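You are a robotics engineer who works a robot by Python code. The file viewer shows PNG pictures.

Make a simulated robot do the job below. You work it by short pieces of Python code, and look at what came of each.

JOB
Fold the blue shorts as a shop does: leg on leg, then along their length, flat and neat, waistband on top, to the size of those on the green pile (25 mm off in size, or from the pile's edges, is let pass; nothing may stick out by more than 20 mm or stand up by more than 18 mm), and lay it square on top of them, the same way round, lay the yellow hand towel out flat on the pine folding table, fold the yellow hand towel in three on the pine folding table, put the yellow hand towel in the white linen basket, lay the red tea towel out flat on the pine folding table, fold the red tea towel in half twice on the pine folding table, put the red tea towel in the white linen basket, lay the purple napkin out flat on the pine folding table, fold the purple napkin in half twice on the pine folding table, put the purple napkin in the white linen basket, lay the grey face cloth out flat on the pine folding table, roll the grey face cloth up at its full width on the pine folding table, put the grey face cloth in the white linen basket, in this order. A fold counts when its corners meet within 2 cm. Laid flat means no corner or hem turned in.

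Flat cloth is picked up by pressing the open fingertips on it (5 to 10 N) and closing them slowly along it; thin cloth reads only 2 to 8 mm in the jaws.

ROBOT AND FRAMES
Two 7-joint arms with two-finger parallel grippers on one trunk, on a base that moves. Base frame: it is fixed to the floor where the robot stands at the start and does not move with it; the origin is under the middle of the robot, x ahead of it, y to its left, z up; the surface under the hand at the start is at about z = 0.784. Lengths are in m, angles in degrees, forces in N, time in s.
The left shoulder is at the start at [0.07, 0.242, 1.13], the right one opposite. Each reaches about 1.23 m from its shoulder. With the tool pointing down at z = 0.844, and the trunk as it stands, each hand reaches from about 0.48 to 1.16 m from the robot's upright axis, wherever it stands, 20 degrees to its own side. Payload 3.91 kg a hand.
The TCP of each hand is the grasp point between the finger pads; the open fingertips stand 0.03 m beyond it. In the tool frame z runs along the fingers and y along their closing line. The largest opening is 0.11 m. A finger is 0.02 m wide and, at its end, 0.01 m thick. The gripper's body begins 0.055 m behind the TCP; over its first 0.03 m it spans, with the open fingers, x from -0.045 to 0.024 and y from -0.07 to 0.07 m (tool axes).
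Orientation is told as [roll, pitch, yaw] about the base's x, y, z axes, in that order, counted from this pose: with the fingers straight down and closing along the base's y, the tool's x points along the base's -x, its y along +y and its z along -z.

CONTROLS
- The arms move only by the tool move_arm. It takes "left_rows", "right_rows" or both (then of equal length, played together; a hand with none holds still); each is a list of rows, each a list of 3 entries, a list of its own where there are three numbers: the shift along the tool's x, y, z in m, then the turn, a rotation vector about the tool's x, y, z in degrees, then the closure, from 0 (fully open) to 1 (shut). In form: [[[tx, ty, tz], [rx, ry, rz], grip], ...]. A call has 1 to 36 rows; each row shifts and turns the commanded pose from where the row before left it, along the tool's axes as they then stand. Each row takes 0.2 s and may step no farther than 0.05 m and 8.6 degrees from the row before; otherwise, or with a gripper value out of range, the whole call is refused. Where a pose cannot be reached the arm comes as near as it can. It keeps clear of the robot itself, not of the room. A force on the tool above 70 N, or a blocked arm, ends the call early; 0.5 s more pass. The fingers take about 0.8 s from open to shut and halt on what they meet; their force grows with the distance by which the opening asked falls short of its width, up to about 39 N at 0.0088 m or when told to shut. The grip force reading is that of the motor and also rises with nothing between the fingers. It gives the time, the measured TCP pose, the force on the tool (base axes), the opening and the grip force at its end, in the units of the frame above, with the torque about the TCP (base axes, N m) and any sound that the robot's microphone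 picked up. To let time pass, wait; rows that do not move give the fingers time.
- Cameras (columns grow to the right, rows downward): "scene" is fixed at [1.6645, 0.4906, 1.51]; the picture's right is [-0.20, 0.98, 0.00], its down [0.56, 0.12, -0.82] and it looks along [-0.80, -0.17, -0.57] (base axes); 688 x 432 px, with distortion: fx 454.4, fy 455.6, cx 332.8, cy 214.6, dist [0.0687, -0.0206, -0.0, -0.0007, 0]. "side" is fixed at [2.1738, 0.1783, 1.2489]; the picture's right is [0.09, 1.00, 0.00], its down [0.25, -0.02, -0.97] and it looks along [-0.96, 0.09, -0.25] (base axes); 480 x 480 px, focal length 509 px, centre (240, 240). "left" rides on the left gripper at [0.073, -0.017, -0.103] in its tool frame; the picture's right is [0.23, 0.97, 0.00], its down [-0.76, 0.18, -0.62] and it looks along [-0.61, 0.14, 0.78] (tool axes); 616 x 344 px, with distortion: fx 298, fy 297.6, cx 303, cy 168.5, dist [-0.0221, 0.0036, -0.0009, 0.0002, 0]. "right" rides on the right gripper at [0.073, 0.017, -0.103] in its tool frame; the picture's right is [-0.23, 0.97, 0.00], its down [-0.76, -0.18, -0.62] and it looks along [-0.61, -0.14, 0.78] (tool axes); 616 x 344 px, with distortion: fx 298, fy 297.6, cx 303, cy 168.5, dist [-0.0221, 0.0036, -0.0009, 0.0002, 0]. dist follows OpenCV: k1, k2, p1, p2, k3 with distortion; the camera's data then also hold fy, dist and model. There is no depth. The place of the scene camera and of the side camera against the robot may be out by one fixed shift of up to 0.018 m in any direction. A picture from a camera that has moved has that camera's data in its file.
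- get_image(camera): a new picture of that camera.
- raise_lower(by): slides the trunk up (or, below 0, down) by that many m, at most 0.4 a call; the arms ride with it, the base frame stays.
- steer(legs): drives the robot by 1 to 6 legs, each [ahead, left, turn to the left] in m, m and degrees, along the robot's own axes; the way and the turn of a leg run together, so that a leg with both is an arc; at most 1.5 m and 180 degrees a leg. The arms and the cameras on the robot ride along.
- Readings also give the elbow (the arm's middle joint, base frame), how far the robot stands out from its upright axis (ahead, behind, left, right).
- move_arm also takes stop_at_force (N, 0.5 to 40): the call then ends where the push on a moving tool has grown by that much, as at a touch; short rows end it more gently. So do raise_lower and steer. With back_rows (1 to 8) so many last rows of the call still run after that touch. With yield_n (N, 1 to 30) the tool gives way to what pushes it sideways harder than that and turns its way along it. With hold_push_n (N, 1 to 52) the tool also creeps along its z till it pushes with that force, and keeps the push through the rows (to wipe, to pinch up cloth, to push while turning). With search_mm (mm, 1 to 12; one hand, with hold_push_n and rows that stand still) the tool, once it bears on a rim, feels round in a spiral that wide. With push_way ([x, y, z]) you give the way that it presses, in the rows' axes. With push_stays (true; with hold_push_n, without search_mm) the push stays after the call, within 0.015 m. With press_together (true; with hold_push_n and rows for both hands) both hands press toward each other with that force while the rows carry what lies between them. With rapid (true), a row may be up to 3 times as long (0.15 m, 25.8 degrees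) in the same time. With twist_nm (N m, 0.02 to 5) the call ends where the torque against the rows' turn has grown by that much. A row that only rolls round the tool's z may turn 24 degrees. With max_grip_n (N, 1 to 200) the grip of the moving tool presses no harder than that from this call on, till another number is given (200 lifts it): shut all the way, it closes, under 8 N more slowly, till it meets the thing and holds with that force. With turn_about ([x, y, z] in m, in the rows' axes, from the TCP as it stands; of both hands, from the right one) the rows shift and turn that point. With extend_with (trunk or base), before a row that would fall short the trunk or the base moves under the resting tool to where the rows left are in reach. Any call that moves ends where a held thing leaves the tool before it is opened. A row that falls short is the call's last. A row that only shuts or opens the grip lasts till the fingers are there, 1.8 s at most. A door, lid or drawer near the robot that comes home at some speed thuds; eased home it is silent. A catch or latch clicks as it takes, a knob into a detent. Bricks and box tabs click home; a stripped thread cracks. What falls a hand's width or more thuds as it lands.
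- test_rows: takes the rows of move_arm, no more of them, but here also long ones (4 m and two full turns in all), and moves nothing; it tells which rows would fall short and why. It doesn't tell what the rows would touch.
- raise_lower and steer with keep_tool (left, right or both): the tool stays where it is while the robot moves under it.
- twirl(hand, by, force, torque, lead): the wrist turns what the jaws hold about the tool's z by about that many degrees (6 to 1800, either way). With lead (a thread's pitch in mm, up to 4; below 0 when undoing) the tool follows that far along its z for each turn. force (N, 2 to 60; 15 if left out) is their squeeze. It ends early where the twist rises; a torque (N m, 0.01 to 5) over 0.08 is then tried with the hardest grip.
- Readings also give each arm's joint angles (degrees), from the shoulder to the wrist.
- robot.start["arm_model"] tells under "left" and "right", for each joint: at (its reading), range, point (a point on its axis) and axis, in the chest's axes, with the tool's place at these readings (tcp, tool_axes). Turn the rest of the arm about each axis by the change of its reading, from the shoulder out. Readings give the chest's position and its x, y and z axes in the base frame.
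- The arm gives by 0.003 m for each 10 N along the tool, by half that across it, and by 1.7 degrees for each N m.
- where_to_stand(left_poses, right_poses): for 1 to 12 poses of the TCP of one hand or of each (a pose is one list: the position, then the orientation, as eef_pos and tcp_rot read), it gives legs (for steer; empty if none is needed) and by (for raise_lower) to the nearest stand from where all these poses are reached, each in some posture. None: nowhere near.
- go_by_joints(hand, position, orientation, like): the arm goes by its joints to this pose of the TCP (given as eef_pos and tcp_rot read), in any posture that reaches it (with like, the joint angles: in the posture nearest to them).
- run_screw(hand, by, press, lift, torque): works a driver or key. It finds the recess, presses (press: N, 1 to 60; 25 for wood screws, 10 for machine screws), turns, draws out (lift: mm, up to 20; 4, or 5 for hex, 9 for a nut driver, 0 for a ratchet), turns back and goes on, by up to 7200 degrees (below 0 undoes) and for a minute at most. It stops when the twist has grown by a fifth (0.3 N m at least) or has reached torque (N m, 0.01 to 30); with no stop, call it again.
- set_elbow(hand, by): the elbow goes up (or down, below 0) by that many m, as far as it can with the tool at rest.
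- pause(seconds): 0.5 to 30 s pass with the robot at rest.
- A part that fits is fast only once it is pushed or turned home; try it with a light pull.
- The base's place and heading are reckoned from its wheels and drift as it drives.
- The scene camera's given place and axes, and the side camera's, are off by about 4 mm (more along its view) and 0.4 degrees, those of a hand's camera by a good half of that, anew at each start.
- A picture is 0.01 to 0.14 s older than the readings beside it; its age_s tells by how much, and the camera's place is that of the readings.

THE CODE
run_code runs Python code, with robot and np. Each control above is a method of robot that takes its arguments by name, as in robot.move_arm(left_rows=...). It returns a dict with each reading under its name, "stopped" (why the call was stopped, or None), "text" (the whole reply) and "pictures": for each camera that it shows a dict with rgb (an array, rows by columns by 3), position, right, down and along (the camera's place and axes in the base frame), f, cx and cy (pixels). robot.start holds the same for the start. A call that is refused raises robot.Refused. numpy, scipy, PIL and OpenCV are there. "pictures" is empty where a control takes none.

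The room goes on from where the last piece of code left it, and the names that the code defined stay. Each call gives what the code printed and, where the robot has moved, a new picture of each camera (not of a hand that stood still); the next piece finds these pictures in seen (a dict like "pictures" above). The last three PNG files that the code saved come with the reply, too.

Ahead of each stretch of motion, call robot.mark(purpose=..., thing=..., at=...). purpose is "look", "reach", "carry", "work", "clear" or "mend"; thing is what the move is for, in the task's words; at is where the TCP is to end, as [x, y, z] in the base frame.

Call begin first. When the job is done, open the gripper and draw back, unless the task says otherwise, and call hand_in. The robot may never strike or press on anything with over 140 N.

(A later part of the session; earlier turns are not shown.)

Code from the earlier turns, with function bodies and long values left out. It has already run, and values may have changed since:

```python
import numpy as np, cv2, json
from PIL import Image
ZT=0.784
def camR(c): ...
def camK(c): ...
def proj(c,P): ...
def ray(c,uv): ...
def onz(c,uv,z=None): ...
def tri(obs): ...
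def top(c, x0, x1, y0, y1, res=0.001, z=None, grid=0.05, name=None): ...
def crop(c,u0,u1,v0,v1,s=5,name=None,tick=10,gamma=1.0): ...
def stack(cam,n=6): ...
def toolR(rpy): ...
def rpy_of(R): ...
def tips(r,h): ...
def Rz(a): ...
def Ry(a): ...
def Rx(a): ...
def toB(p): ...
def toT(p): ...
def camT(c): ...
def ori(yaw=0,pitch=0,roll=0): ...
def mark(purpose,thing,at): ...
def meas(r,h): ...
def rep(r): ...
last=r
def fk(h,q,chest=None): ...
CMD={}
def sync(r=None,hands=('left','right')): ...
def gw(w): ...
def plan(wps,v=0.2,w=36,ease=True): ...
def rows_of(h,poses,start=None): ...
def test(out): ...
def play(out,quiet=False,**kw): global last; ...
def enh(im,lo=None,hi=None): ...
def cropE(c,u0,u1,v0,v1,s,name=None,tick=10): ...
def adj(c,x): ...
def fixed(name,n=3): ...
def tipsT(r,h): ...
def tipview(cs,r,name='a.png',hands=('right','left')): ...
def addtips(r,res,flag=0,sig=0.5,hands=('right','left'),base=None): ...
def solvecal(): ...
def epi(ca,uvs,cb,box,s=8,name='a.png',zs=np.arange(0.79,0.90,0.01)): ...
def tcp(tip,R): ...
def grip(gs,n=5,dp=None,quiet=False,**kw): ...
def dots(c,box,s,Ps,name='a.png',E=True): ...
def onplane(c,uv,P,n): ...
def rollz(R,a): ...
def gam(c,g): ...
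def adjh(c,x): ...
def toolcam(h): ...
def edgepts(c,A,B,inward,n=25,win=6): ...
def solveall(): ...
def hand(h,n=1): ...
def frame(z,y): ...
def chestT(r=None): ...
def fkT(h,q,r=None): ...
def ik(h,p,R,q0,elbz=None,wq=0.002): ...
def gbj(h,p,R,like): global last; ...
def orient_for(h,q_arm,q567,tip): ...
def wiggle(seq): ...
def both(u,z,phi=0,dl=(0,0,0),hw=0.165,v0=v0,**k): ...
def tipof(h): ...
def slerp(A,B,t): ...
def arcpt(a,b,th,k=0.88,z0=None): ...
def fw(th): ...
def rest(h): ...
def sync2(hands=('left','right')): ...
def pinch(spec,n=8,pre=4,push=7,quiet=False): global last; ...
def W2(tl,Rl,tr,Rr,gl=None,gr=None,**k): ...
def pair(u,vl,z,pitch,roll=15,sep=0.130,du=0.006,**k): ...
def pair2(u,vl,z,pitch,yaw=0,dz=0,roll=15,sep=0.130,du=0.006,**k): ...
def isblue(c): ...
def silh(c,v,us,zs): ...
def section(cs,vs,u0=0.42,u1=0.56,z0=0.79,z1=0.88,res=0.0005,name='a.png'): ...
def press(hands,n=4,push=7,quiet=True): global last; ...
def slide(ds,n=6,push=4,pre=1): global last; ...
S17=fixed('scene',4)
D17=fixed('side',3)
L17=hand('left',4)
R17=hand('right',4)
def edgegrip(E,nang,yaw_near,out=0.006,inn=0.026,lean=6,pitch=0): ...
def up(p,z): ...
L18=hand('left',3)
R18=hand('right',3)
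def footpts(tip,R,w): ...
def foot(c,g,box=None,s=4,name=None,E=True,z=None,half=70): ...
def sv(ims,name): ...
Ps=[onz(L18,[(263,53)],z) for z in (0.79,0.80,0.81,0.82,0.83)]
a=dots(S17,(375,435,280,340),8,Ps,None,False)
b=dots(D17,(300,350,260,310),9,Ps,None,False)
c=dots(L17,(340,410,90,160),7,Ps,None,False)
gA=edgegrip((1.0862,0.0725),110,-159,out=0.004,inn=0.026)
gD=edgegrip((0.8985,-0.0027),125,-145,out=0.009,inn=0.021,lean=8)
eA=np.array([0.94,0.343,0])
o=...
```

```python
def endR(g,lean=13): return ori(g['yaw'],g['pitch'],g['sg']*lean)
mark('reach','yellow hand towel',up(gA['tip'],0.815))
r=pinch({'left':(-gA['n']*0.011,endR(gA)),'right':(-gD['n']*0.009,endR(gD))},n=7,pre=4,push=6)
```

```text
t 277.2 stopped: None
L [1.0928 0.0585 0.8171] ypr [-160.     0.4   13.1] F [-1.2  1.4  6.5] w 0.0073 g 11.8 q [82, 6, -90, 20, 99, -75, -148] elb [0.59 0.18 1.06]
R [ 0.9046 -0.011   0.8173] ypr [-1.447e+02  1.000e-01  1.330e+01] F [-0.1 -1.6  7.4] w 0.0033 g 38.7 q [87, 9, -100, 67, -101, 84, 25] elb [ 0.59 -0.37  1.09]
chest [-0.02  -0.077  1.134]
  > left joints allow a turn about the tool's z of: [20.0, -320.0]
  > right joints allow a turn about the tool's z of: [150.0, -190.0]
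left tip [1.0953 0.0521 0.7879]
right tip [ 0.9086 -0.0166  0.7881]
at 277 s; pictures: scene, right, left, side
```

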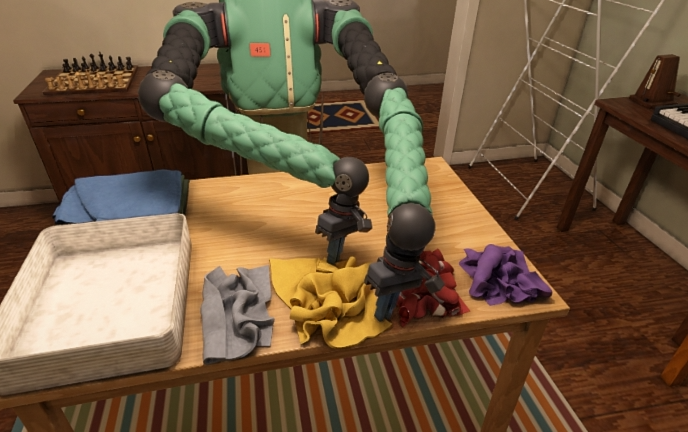

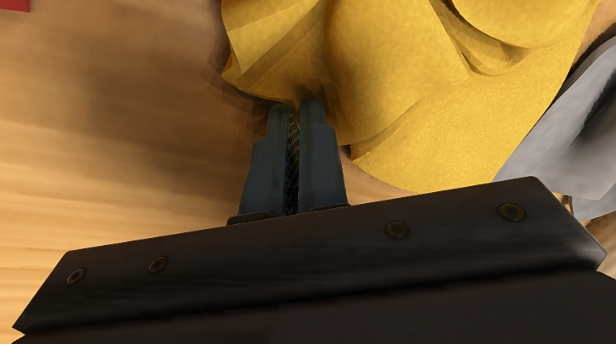

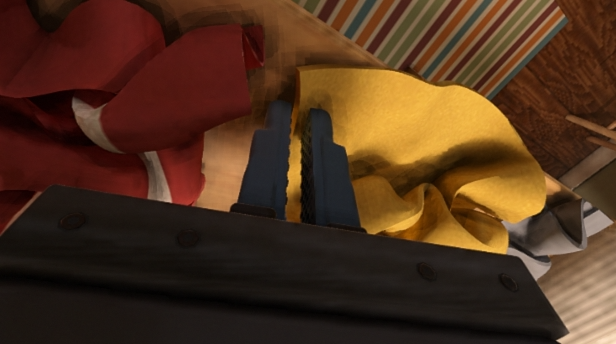

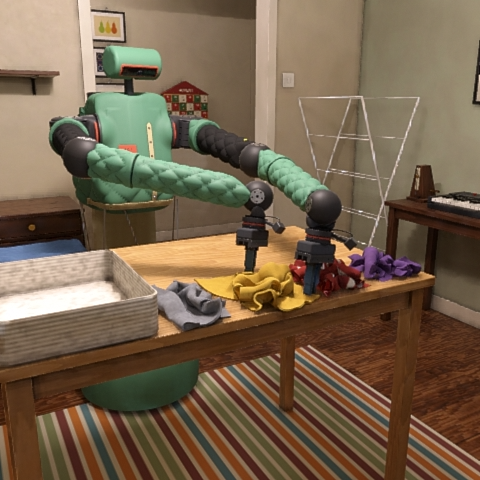

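```python
r=robot.get_image('left'); print({k:v for k,v in r.items() if k not in('pictures','text')})
L19=hand('left',3); R19=hand('right',3)
sv([cropE(L19,240,370,50,220,4),cropE(R19,230,360,50,220,4)],'a.png')
```

```text
Traceback (most recent call last):
  File "code94", line 1, in <module>
    r=robot.get_image('left'); print({k:v for k,v in r.items() if k not in('pictures','text')})
TypeError: Robot.__getattr__.<locals>.call() takes 0 positional arguments but 1 was given
at 277 s; pictures: none, as the robot has not moved
```

```python
r=robot.get_image(camera='left'); print({k:v for k,v in r.items() if k not in('pictures','text') and ('open' in k or 'grip' in k or 'width' in k)})
L19=hand('left',3); R19=hand('right',3)
sv([cropE(L19,240,370,50,220,4),cropE(R19,230,360,50,220,4)],'a.png')
```

```text
{}
at 277 s; pictures: a.png
```

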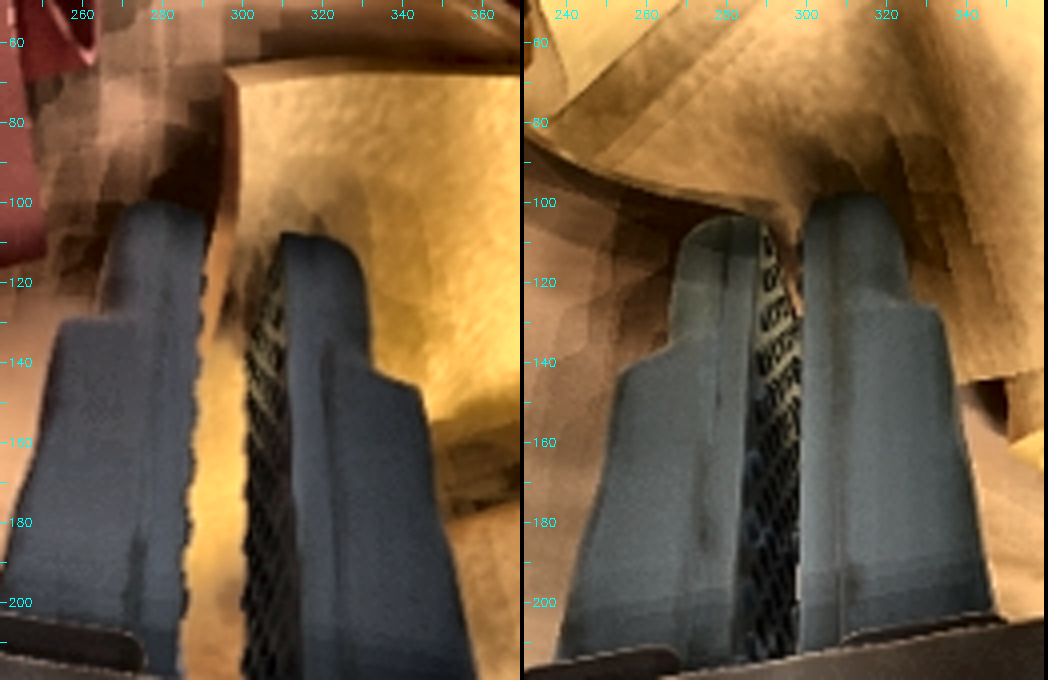

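```python
r=robot.pause(seconds=0.5); rep(r); print(r['text'][:1200])
S19=fixed('scene',4); D19=fixed('side',4)
sv([cropE(S19,300,420,225,345,5),cropE(D19,230,340,235,320,6)],'a.png')
```

```text
t 277.7 stopped: None
L [1.0928 0.0586 0.8171] ypr [-160.     0.4   13.2] F [-0.5  2.6  5.8] w 0.0073 g 11.2 q [82, 6, -90, 20, 99, -75, -148] elb [0.59 0.18 1.06]
R [ 0.9045 -0.0109  0.8173] ypr [-1.446e+02  1.000e-01  1.340e+01] F [-0.2 -1.2  7.7] w 0.0033 g 38.8 q [87, 9, -100, 67, -101, 84, 25] elb [ 0.59 -0.37  1.09]
chest [-0.02  -0.077  1.134]
time: 277.7
left_eef_pos: [0.9929, 0.4602, 0.8171]
left_tcp_rot: [13.2, 0.4, -138.2]
left_ft_force: [-1.4, 2.2, 5.8]
left_mean force: [-1.76, 1.2, 6.38]
left_ft_torque: [0.01, -0.04, 0.01]
left_grip_width: 0.0073
left_grasp_force: 11.2
left_joint angles: [82.4, 6.1, -89.9, 20.3, 99.1, -75.3, -147.8]
left_elbow: [0.4796, 0.3889, 1.0609]
right_eef_pos: [0.8439, 0.3258, 0.8173]
right_tcp_rot: [13.4, 0.1, -122.8]
right_ft_force: [0.3, -1.2, 7.7]
right_mean force: [0.64, -1.4, 7.23]
right_ft_torque: [-0.07, -0.15, -0.01]
right_grip_width: 0.0033
right_grasp_force: 38.8
right_joint angles: [86.6, 9.4, -100.3, 67.4, -101.2, 84.1, 24.8]
right_elbow: [0.6876, -0.1246, 1.0935]
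trunk travel left (down, up): [-0.579, 0.361]
robot x, y, heading: [0.0161, -0.0784, 21.6]
stands out: [1.189, 0.271, 0.336, 0.385]
chest position: [0.0104, -0.0787, 1.134]
chest axes: [[0.9285, 0.3714, 0.0033], [-0.3714, 0.9285, -0.0004], [-0.0032, -0.0009, 1.0]]
at 278 s; pictures: scene, side, a.png
```

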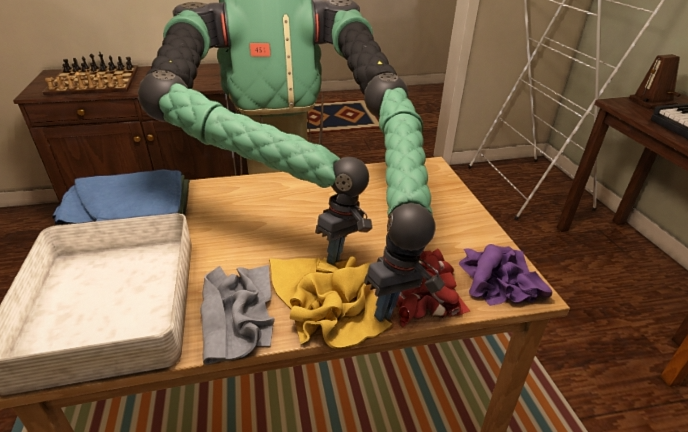

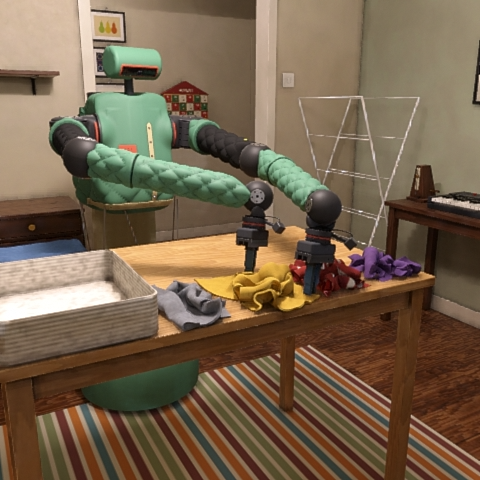

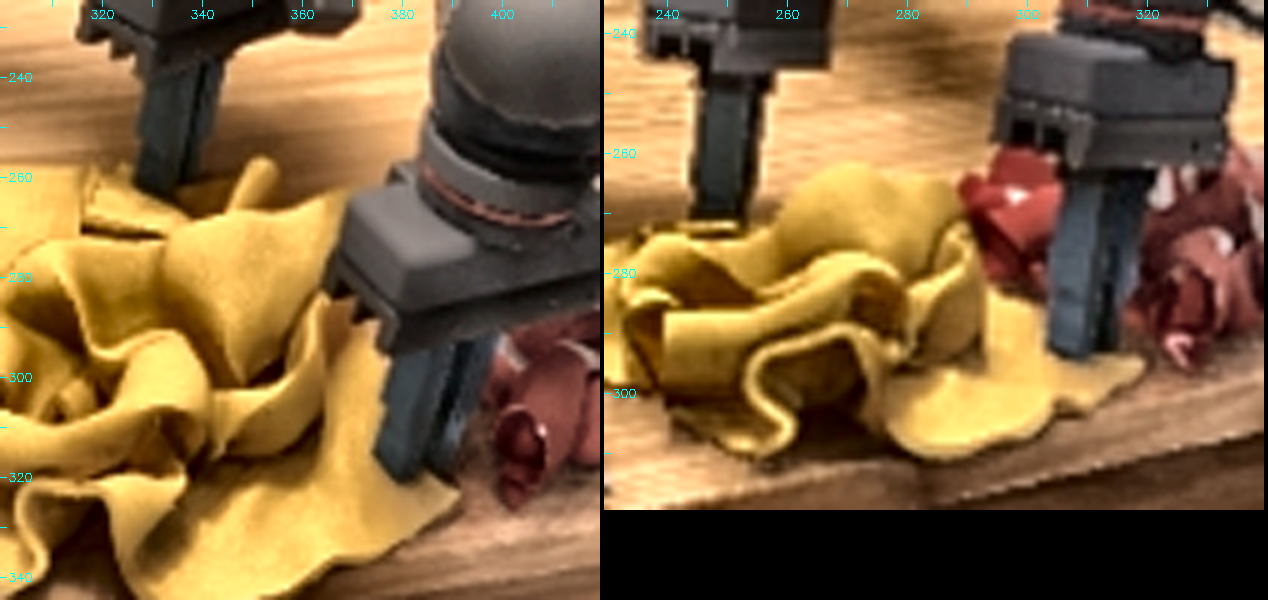

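```python
tl=tipof('left'); tr=tipof('right')
mark('mend','yellow hand towel',up(tl,0.827))
Rl=endR(gA,2.5); Rr=endR(gD,2.5)
o=plan([W2(up(tl,0.792),CMD['left'][1],up(tr,0.792),CMD['right'][1],gw(0.016),gw(0.014),n=2),
        W2(up(tl-gA['n']*0.008,0.797),Rl,up(tr-gD['n']*0.008,0.797),Rr,gw(0.036),gw(0.036),n=3)])
r=play(o); sync2()
L19=hand('left',3); R19=hand('right',3)
gl=dict(tip=up(tipof('left'),ZT),R=Rl,w=0.036); gr=dict(tip=up(tipof('right'),ZT),R=Rr,w=0.036)
sv([foot(L19,gl),foot(R19,gr)],'a.png')
```

```text
t 279.2 stopped: None
L [1.0932 0.056  0.8221] ypr [-160.    -0.2    8.2] F [ 0.1  0.1 -0.2] w 0.0326 g 0.0 q [83, 0, -91, 9, 97, -79, -152] elb [0.59 0.12 1.07]
R [ 0.9111 -0.0189  0.8238] ypr [-145.3    0.     4.2] F [-0.1  0.1 -0.9] w 0.0323 g 0.0 q [85, 11, -96, 66, -95, 83, 21] elb [ 0.59 -0.39  1.08]
chest [-0.018 -0.076  1.134]
  > left hand out of reach, approached as far as the arm can: row 5 (row 5: the arm is stretched; short by 0.006 m and 4.0 degrees)
  > left joints allow a turn about the tool's z of: [20.0, -320.0]
  > right joints allow a turn about the tool's z of: [150.0, -190.0]
  ! off left [-0.0044  0.0102 -0.0049] 5.7
  ! off right [-0.0013  0.0032 -0.0032] 1.7
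at 279 s; pictures: scene, right, left, side, a.png
```

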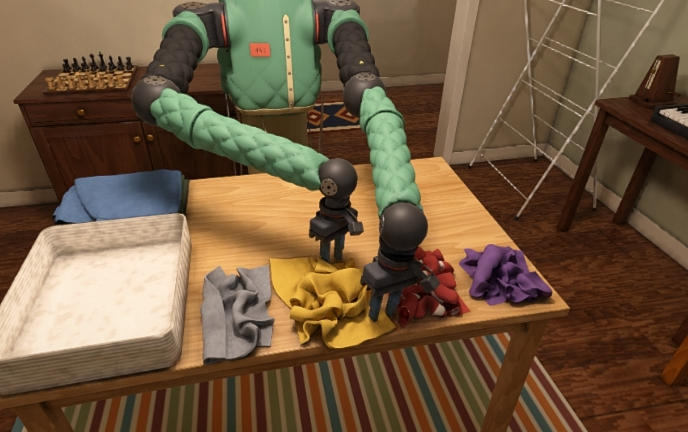

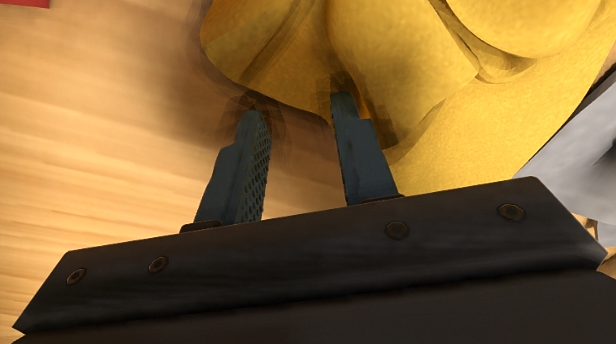

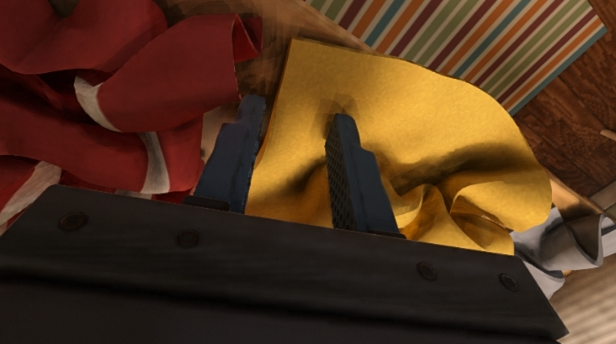

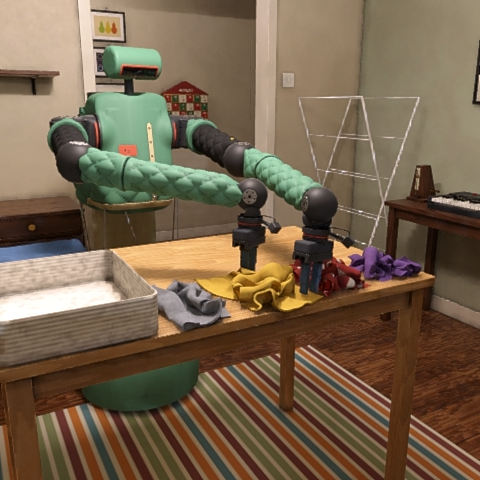

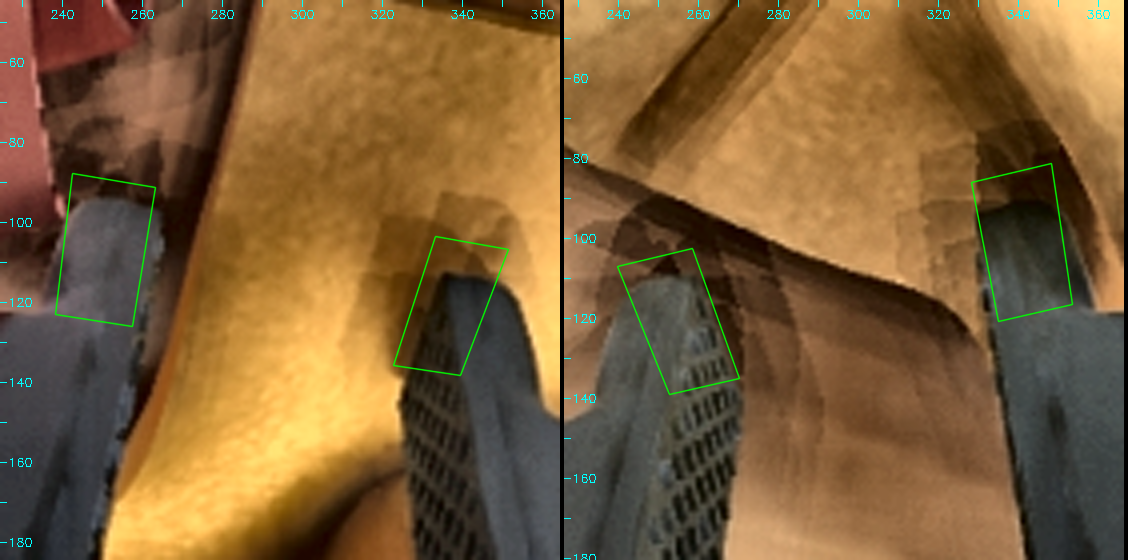

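```python
S19=fixed('scene',3)
sv([top(L19,1.03,1.15,0.0,0.12,0.00025,0.788,0.01),top(R19,0.86,0.98,-0.09,0.03,0.00025,0.789,0.01)],'a.png')
cropE(S19,280,380,235,295,8,'b.png')
print(tipof('left'),tipof('right'))
```

```text
[1.0921809  0.04957566 0.79301115] [ 0.91011197 -0.02185963  0.79306766]
at 279 s; pictures: a.png, b.png
```

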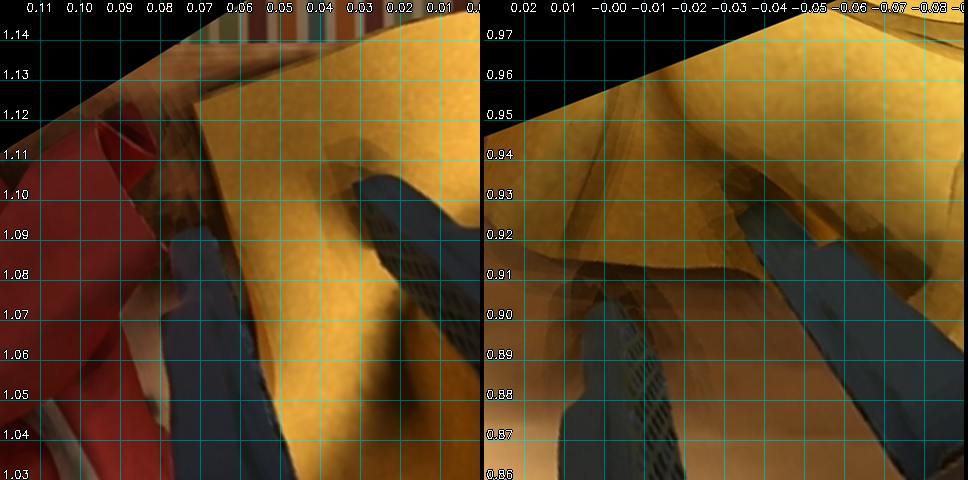

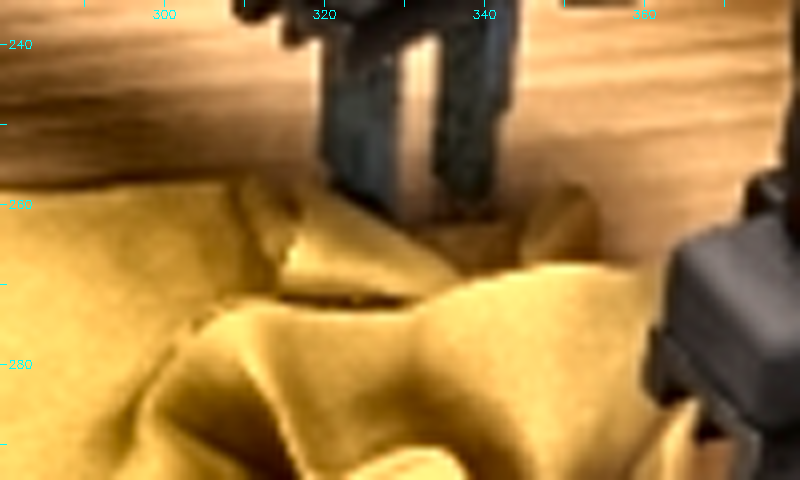

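```python
gA=edgegrip((1.097,0.064),105.5,-160,out=0.004,inn=0.040,lean=2.5,pitch=7)
tl=tipof('left'); tr=tipof('right')
o=plan([W2(up(tl,0.803),slerp(CMD['left'][1],gA['R'],0.5),up(tr+[-0.004,0.004,0],0.825),CMD['right'][1],gw(0.036),gw(0.036)),
        W2(up(gA['tip'],0.797),gA['R'],(0.915,-0.03,0.865),ori(-95,0,2.5),gw(gA['w']),gw(0.044))],v=0.12,w=40)
mark('mend','yellow hand towel',up(gA['tip'],0.827))
r=play(o)
L19=hand('left',3); R19=hand('right',3)
sv([foot(L19,gA),top(R19,0.86,1.0,-0.11,0.03,0.00025,0.789,0.01)],'a.png')
```

```text
t 282.7 stopped: None
L [1.0946 0.048  0.8308] ypr [-163.9    5.9    3.8] F [-0.3  0.6  0.1] w 0.041 g 0.0 q [89, 4, -120, 25, 117, -71, -146] elb [0.59 0.17 1.11]
R [ 0.9072 -0.0165  0.8832] ypr [-121.3   -0.3    3. ] F [ 0.2 -0.2  0.6] w 0.0406 g 0.0 q [88, 12, -94, 68, -93, 85, -3] elb [ 0.59 -0.4   1.11]
chest [-0.018 -0.077  1.133]
  > right hand out of reach, approached as far as the arm can: row 6 (row 6: the arm would meet the other arm; short by 0.007 m and 8.0 degrees)
  > left joints allow a turn about the tool's z of: [10.0, -320.0]
  > right joints allow a turn about the tool's z of: [170.0, -170.0]
  ! off left [-0.0033  0.0011  0.0041] 1.8
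  ! off right [-0.0065  0.0134 -0.0118] 26.3
at 283 s; pictures: scene, right, left, side, a.png
```

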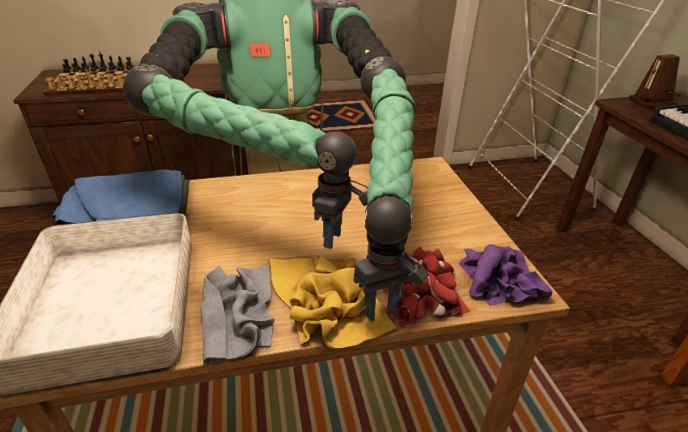

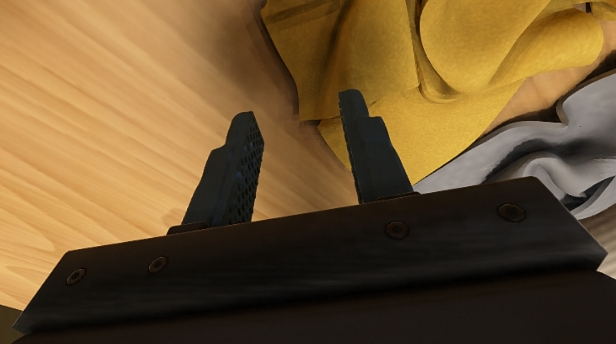

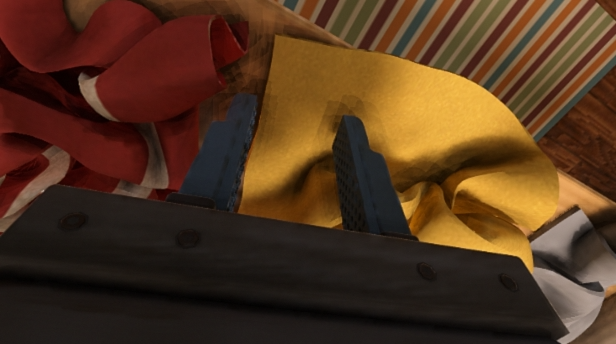

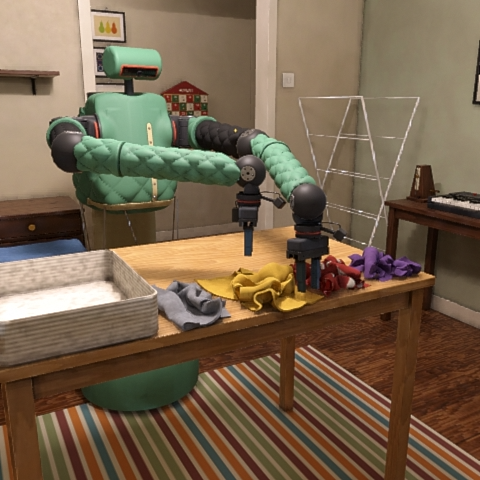

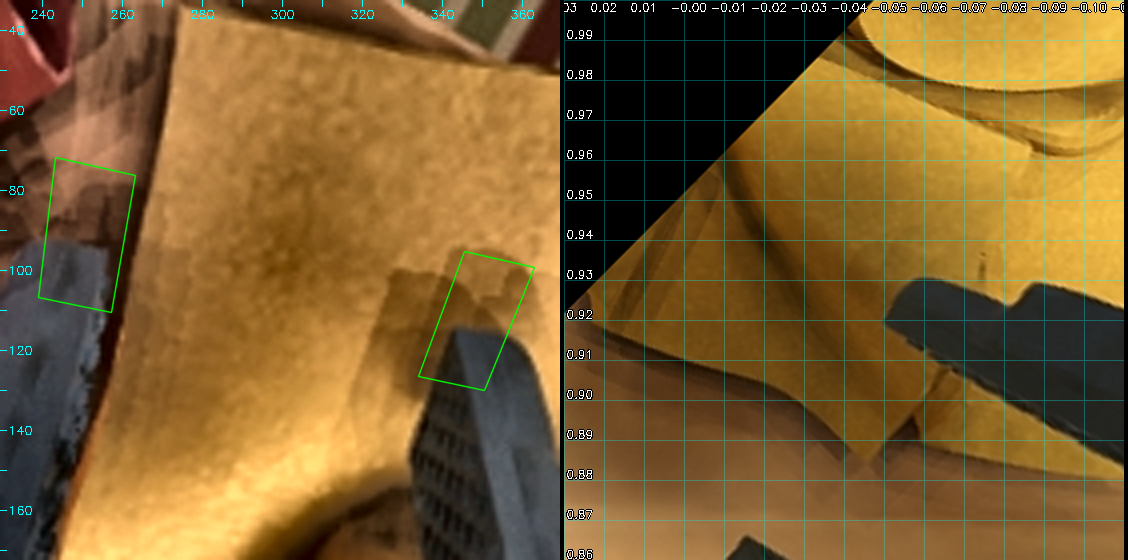

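```python
sync2()
gD=edgegrip((0.902,-0.024),148,-120,out=0.007,inn=0.030,lean=3)
gA=edgegrip((1.097,0.064),105.5,-160,out=0.004,inn=0.040,lean=2.5,pitch=7)
o=plan([W2(up(gA['tip'],0.798),gA['R'],up(gD['tip']+gD['n']*0.008,0.81),gD['R'],gw(gA['w']),gw(gD['w'])),
        W2(up(gA['tip'],0.793),gA['R'],up(gD['tip'],0.794),gD['R'],v=0.04)],v=0.1)
t=test(o); print(t)
if 'every row' in t:
    mark('mend','yellow hand towel',up(gD['tip'],0.82))
    r=play(o); press(['left','right'],3,6)
```

```text
every row is in reach
t 284.4 stopped: None
L [1.0996 0.0472 0.8228] ypr [-164.6    6.8    2.2] F [-0.6  0.6  0. ] w 0.0436 g 0.0 q [88, 2, -119, 19, 116, -72, -149] elb [0.6  0.15 1.09]
R [ 0.9115 -0.031   0.8258] ypr [-122.2   -0.2    3.1] F [-0.8 -0.4  0.9] w 0.0362 g 0.1 q [85, 13, -96, 67, -95, 82, -3] elb [ 0.59 -0.4   1.08]
chest [-0.018 -0.078  1.133]
  > left joints allow a turn about the tool's z of: [20.0, -320.0]
  > right joints allow a turn about the tool's z of: [170.0, -170.0]
  ! off right [ 0.001  -0.0017  0.0018] 0.3
[('left', array([1.1042, 0.048 , 0.7869]), array([1.2, 0.5, 2.4])), ('right', array([ 0.9119, -0.0312,  0.7919]), array([ 0.2, -0.5,  3.7]))]
at 285 s; pictures: scene, right, left, side
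```

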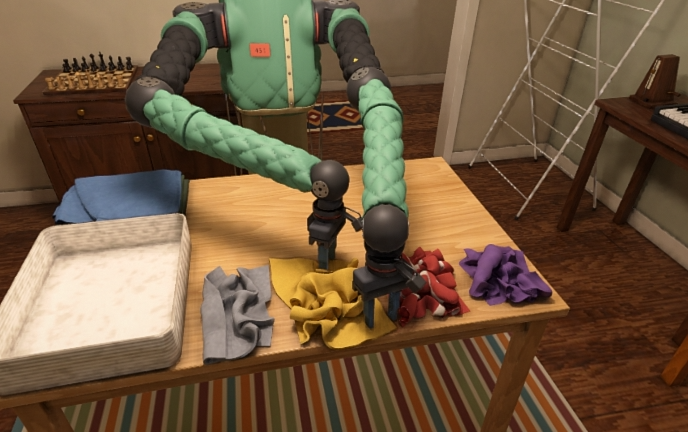

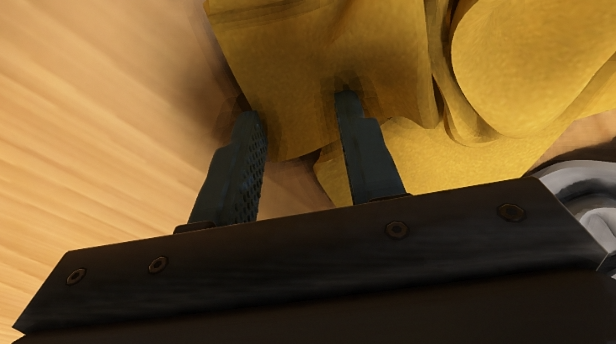

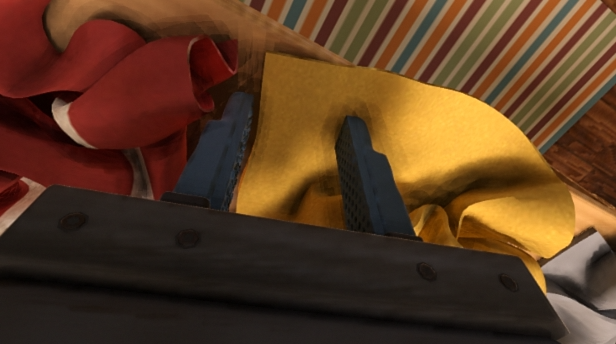

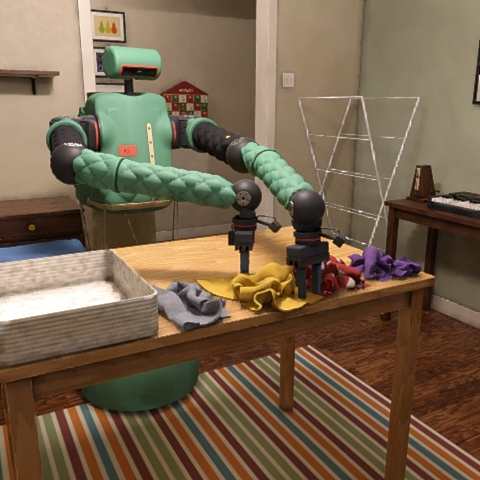

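```python
L19=hand('left',3); R19=hand('right',3)
sv([cropE(L19,215,385,40,210,3),cropE(R19,215,395,50,220,4)],'a.png'); print(rest('right')[0],rest('left')[0])
```

```text
[ 0.91103169 -0.0297697   0.8208339 ] [1.09876781 0.04757099 0.81718329]
at 285 s; pictures: a.png
```

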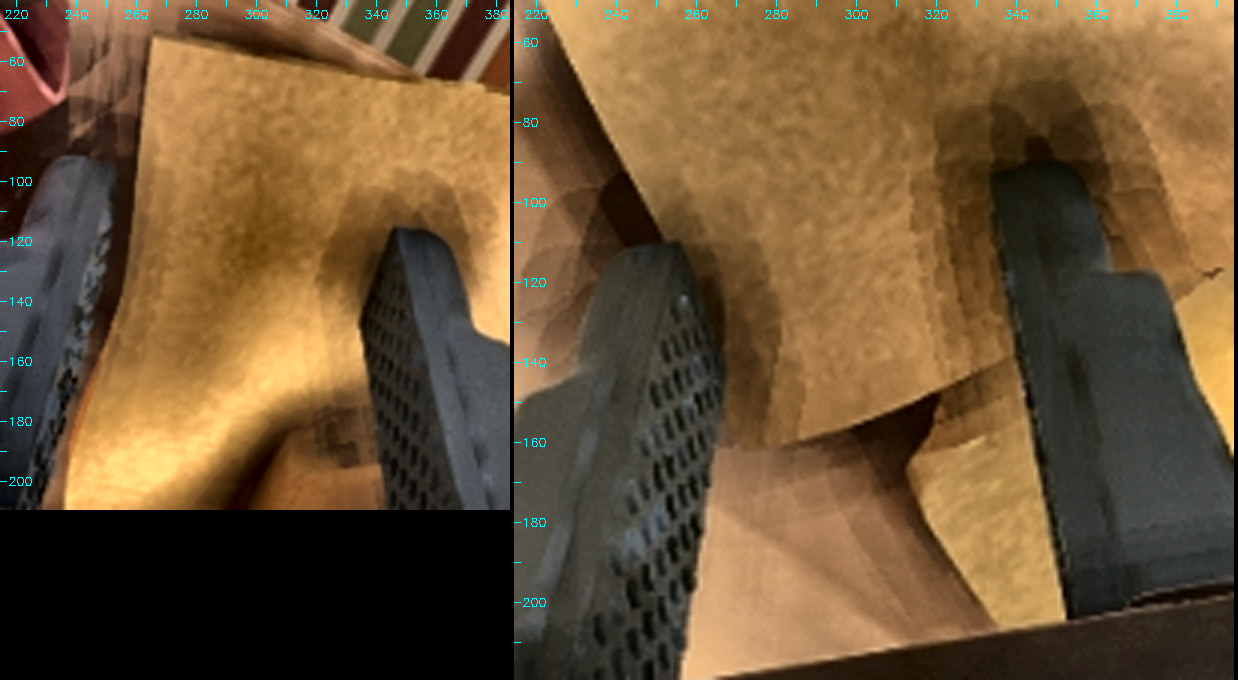

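```python
def rows_push(h,segs):
    """segs: list of (n, tip shift, grip_end); orientation kept"""
    R=CMD[h][1]; g=CMD[h][2]; rows=[]
    for n,d,g1 in segs:
        g1=g if g1 is None else g1
        for i in range(n): rows.append([(R.T@np.array(d,float)/n).tolist(),[0,0,0],float(g+(g1-g)*(i+1)/n)])
        g=g1
    return rows
def pushcall(spec,push=7,quiet=False):
    global last
    rows={h:rows_push(h,s) for h,s in spec.items()}; n=max(len(x) for x in rows.values())
    for h in rows: rows[h]+= [[[0,0,0],[0,0,0],rows[h][-1][2]]]*(n-len(rows[h]))
    r=robot.move_arm(**{h+'_rows':rows[h] for h in rows},hold_push_n=push); last=r
    for h in rows: CMD[h][2]=rows[h][-1][2]
    sync(r,list(rows))
    if not quiet: rep(r)
    for h in rows: print(h,'tip',tipof(h).round(4))
    return r
Z=np.zeros(3)
mark('mend','yellow hand towel',up(gA['tip'],0.817))
r=pushcall({'left':[(2,Z,None),(9,-gA['n']*0.017,1.0),(2,Z,None)],'right':[(2,Z,None),(8,gD['n']*0.016,None)]},push=7)
L19=hand('left',3); R19=hand('right',3)
sv([cropE(L19,215,385,40,210,3),cropE(R19,215,395,50,220,3)],'a.png')
```

```text
t 287.3 stopped: None
L [1.1021 0.0405 0.8171] ypr [-164.2    7.1    2.8] F [0.6 1.5 7.2] w 0.0189 g 0.0 q [86, -1, -118, 13, 116, -72, -152] elb [0.59 0.12 1.07]
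R [ 0.9031 -0.0248  0.8204] ypr [-122.     0.3    3.6] F [ 2.2 -1.4  7.4] w 0.0367 g 1.1 q [85, 13, -96, 68, -96, 81, -2] elb [ 0.59 -0.41  1.08]
chest [-0.02  -0.077  1.134]
  > left hand out of reach, approached as far as the arm can: row 7 (row 7: joint 4 at its end (1 is at the shoulder); short by 0.0 m and 0.0 degrees)
  > left joints allow a turn about the tool's z of: [20.0, -320.0]
  > right joints allow a turn about the tool's z of: [170.0, -170.0]
left tip [1.106  0.0401 0.7874]
right tip [ 0.9047 -0.0257  0.7905]
at 287 s; pictures: scene, right, left, side, a.png
```

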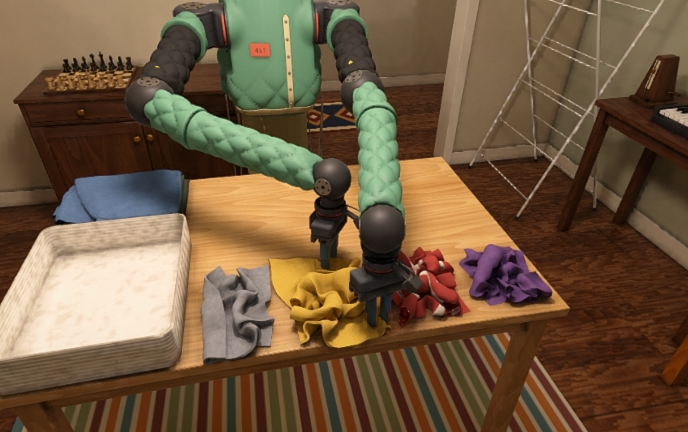

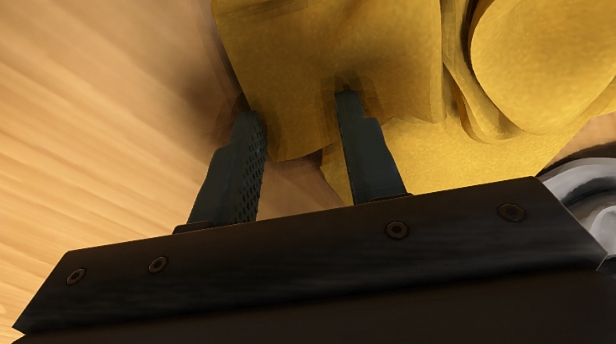

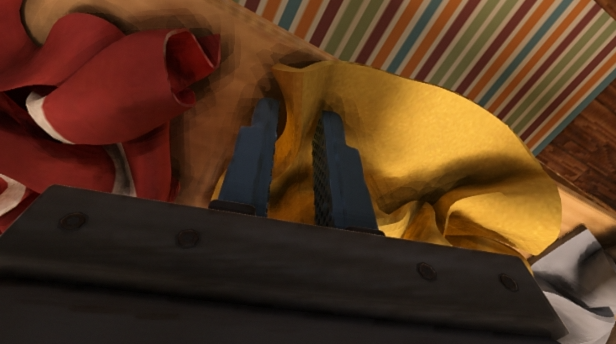

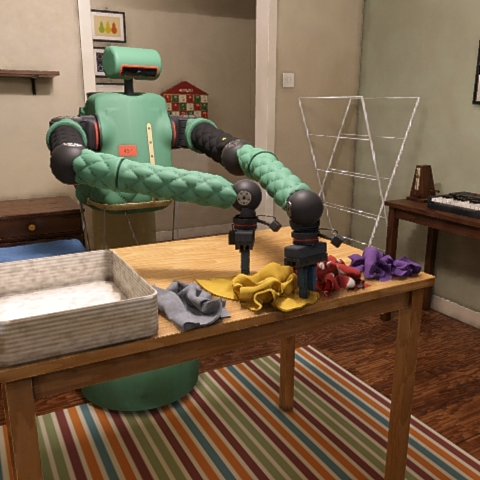

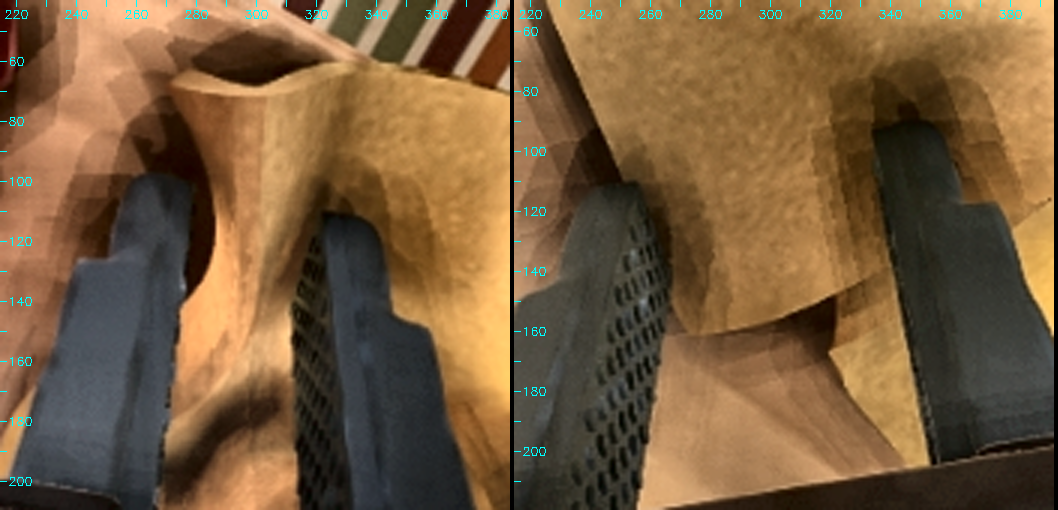

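```python
CMD['left'][2]=gw(0.018); CMD['right'][2]=gw(0.037)
Rr=endR(gD,6); tr=tipof('right')
# right: lean a little more first, then close
out={'left':[], 'right':[]}
pl,Rl,g0=CMD['left']; pr,Ra,g1=CMD['right']
for i in range(3): 
    Ri=slerp(Ra,Rr,(i+1)/3); out['right'].append((tcp(tr,Ri),Ri,g1))
for i in range(9): out['right'].append((tcp(tr+gD['n']*0.003*(i+1)/9,Rr),Rr,g1+(1-g1)*(i+1)/9))
out['right']+=[out['right'][-1]]*2
out['left']=[(pl,Rl,min(1.0,g0+(1-g0)*(i+1)/5)) for i in range(14)]
r=robot.move_arm(**{h+'_rows':rows_of(h,out[h]) for h in out},hold_push_n=7); last=r
CMD['left'][2]=CMD['right'][2]=1.0; sync(r); rep(r); print(tipof('left'),tipof('right'))
L19=hand('left',3); R19=hand('right',3)
sv([cropE(L19,215,385,40,210,3),cropE(R19,215,395,50,220,3)],'a.png')
```

```text
t 295.3 stopped: None
L [1.1015 0.04   0.8181] ypr [-164.3    6.9    2.4] F [-0.7 -0.4  7.1] w 0.0046 g 30.9 q [85, -2, -118, 12, 115, -73, -152] elb [0.59 0.11 1.07]
R [ 0.8992 -0.0227  0.82  ] ypr [-122.4   -0.3    5.7] F [ 1.7 -0.7  6.2] w 0.0041 g 6.6 q [85, 13, -97, 69, -97, 82, 0] elb [ 0.59 -0.4   1.09]
chest [-0.02  -0.077  1.134]
  > left joints allow a turn about the tool's z of: [20.0, -320.0]
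  > right joints allow a turn about the tool's z of: [170.0, -170.0]
[1.10533174 0.03975375 0.7883434 ] [ 0.9016251  -0.0243798   0.79014874]
at 295 s; pictures: scene, right, left, side, a.png
```

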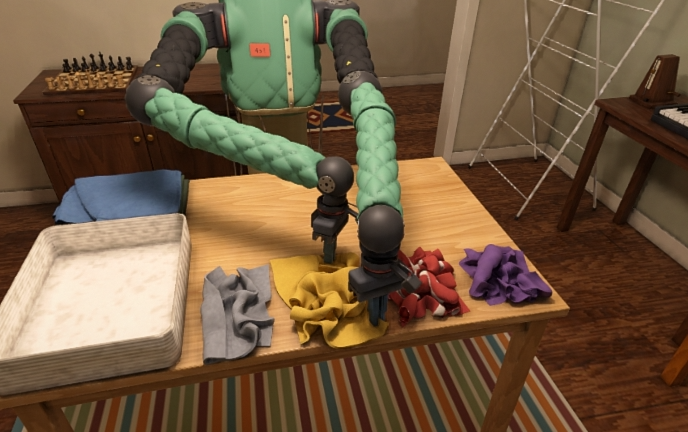

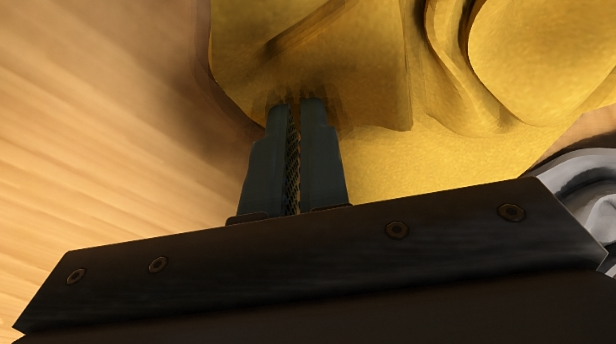

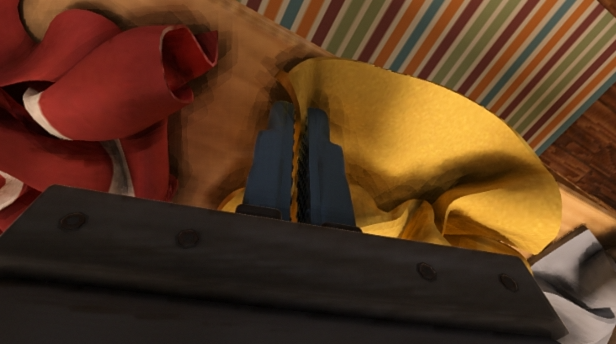

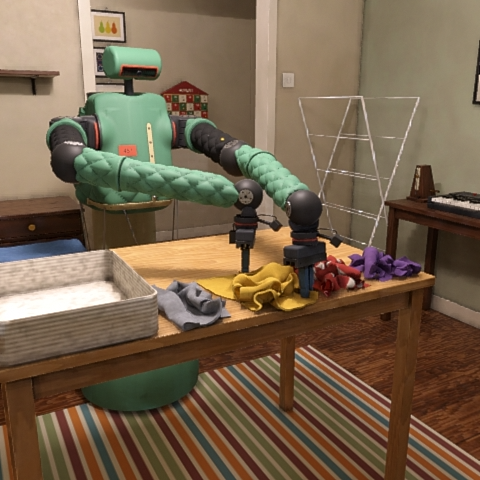

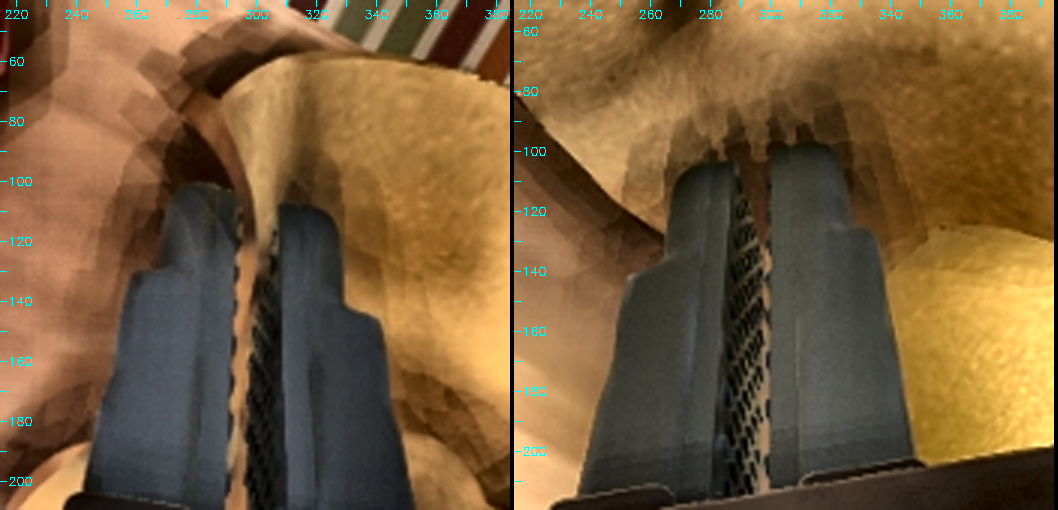

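```python
tr=tipof('right'); Rr=endR(gD,5)
mark('mend','yellow hand towel',up(tr,0.87))
o=plan([{'right':(tcp(up(tr,0.805),Rr),Rr,gw(0.008))},{'right':(tcp(up(tr+gD['n']*0.008,0.835),Rr),Rr,gw(0.05))}],v=0.1)
r=play(o); sync2(['right'])
R19=hand('right',3)
sv([cropE(R19,200,430,10,200,3),top(R19,0.84,0.98,-0.10,0.04,0.00025,0.789,0.01)],'a.png')
```

```text
t 296.5 stopped: None
L [1.1017 0.04   0.8181] ypr [-164.2    6.8    2.2] F [-1.4  0.2  6.2] w 0.0046 g 30.4 q [86, -2, -118, 12, 115, -73, -152] elb [0.59 0.12 1.07]
R [ 0.8952 -0.0211  0.8532] ypr [-1.219e+02 -1.000e-01  4.800e+00] F [ 0.4 -0.5 -0.5] w 0.0495 g 0.1 q [87, 13, -95, 71, -96, 83, 0] elb [ 0.59 -0.41  1.1 ]
chest [-0.019 -0.077  1.134]
  > right hand out of reach, approached as far as the arm can: row 4 (row 4: the arm would meet the other arm; short by 0.008 m and 0.0 degrees)
  > right joints allow a turn about the tool's z of: [170.0, -170.0]
  ! off right [ 0.0026 -0.0023 -0.0117] 0.2
at 297 s; pictures: scene, right, side, a.png
```

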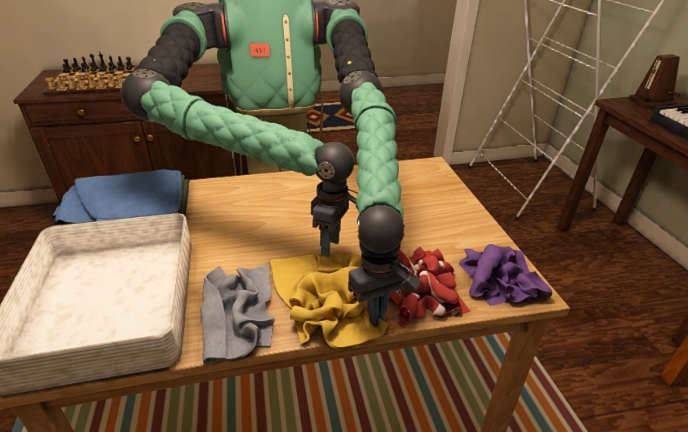

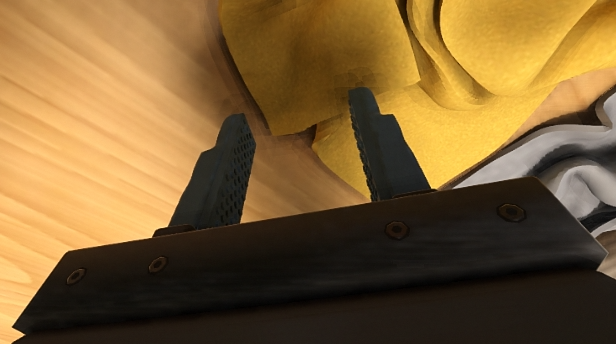

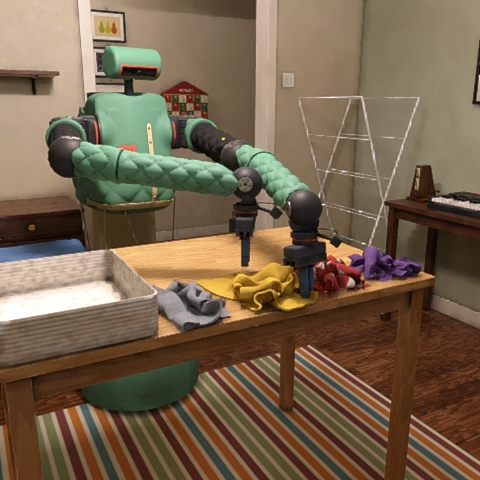

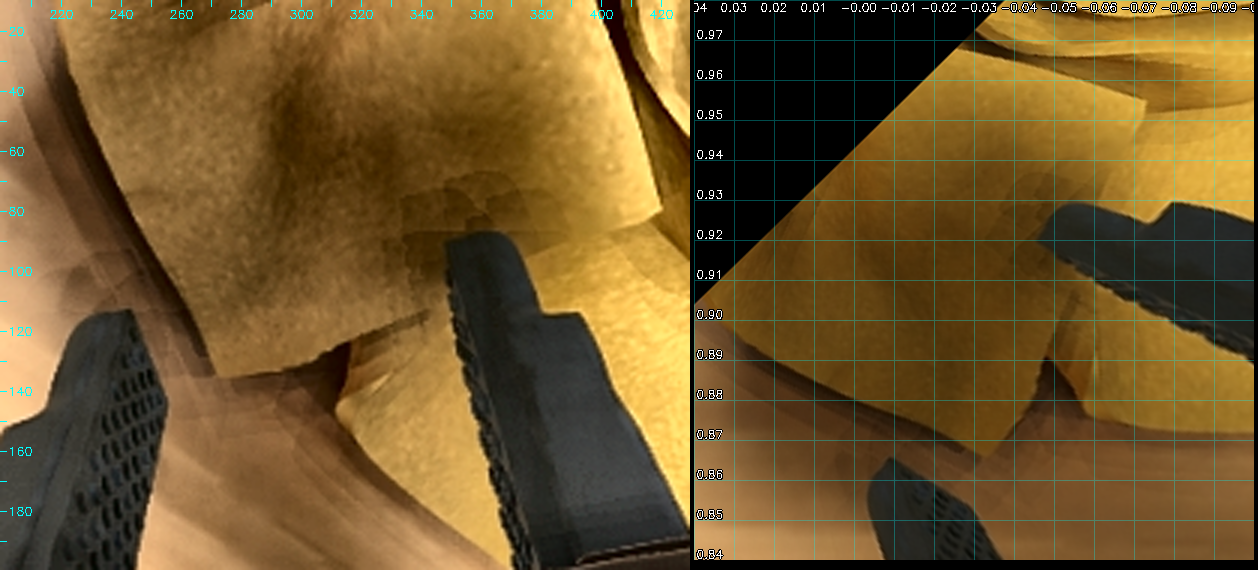

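```python
gD=edgegrip((0.880,-0.004),153,-120,out=0.008,inn=0.038,lean=3.5)
tl=tipof('left'); Rl=ori(-158,10,0)
o=plan([W2(tl+[-0.015,0.0,0.04],slerp(CMD['left'][1],Rl,.5),up(gD['tip']+[0,-0.006,0],0.812),gD['R'],1.0,gw(gD['w'])),
        W2(tl+[-0.04,0.025,0.085],Rl,up(gD['tip'],0.793),gD['R'],v=0.08)],v=0.1)
t=test(o); print(t)
if 'every row' in t:
    mark('mend','yellow hand towel',up(gD['tip'],0.82))
    r=play(o); press(['right'],4,7)
    R19=hand('right',3); cropE(R19,215,395,50,220,3,'a.png')
```

```text
every row is in reach
t 298.5 stopped: None
L [1.0622 0.0626 0.8989] ypr [-158.4    9.9    0. ] F [0.2 0.8 0.6] w 0.0045 g 30.0 q [99, 12, -122, 45, 110, -69, -129] elb [0.59 0.24 1.19]
R [ 0.8928 -0.0095  0.8221] ypr [-116.9   -0.2    3.7] F [-0.5 -0.4  1.4] w 0.0455 g 0.0 q [85, 12, -96, 70, -96, 82, -5] elb [ 0.59 -0.41  1.08]
chest [-0.019 -0.079  1.135]
  > left joints allow a turn about the tool's z of: [40.0, -300.0]
  > right joints allow a turn about the tool's z of: [180.0, -160.0]
  ! off left [ 0.0017 -0.0002 -0.004 ] 0.4
[('right', array([ 0.8957, -0.0109,  0.7908]), array([-1. , -2. ,  5.3]))]
at 300 s; pictures: scene, right, left, side, a.png
```

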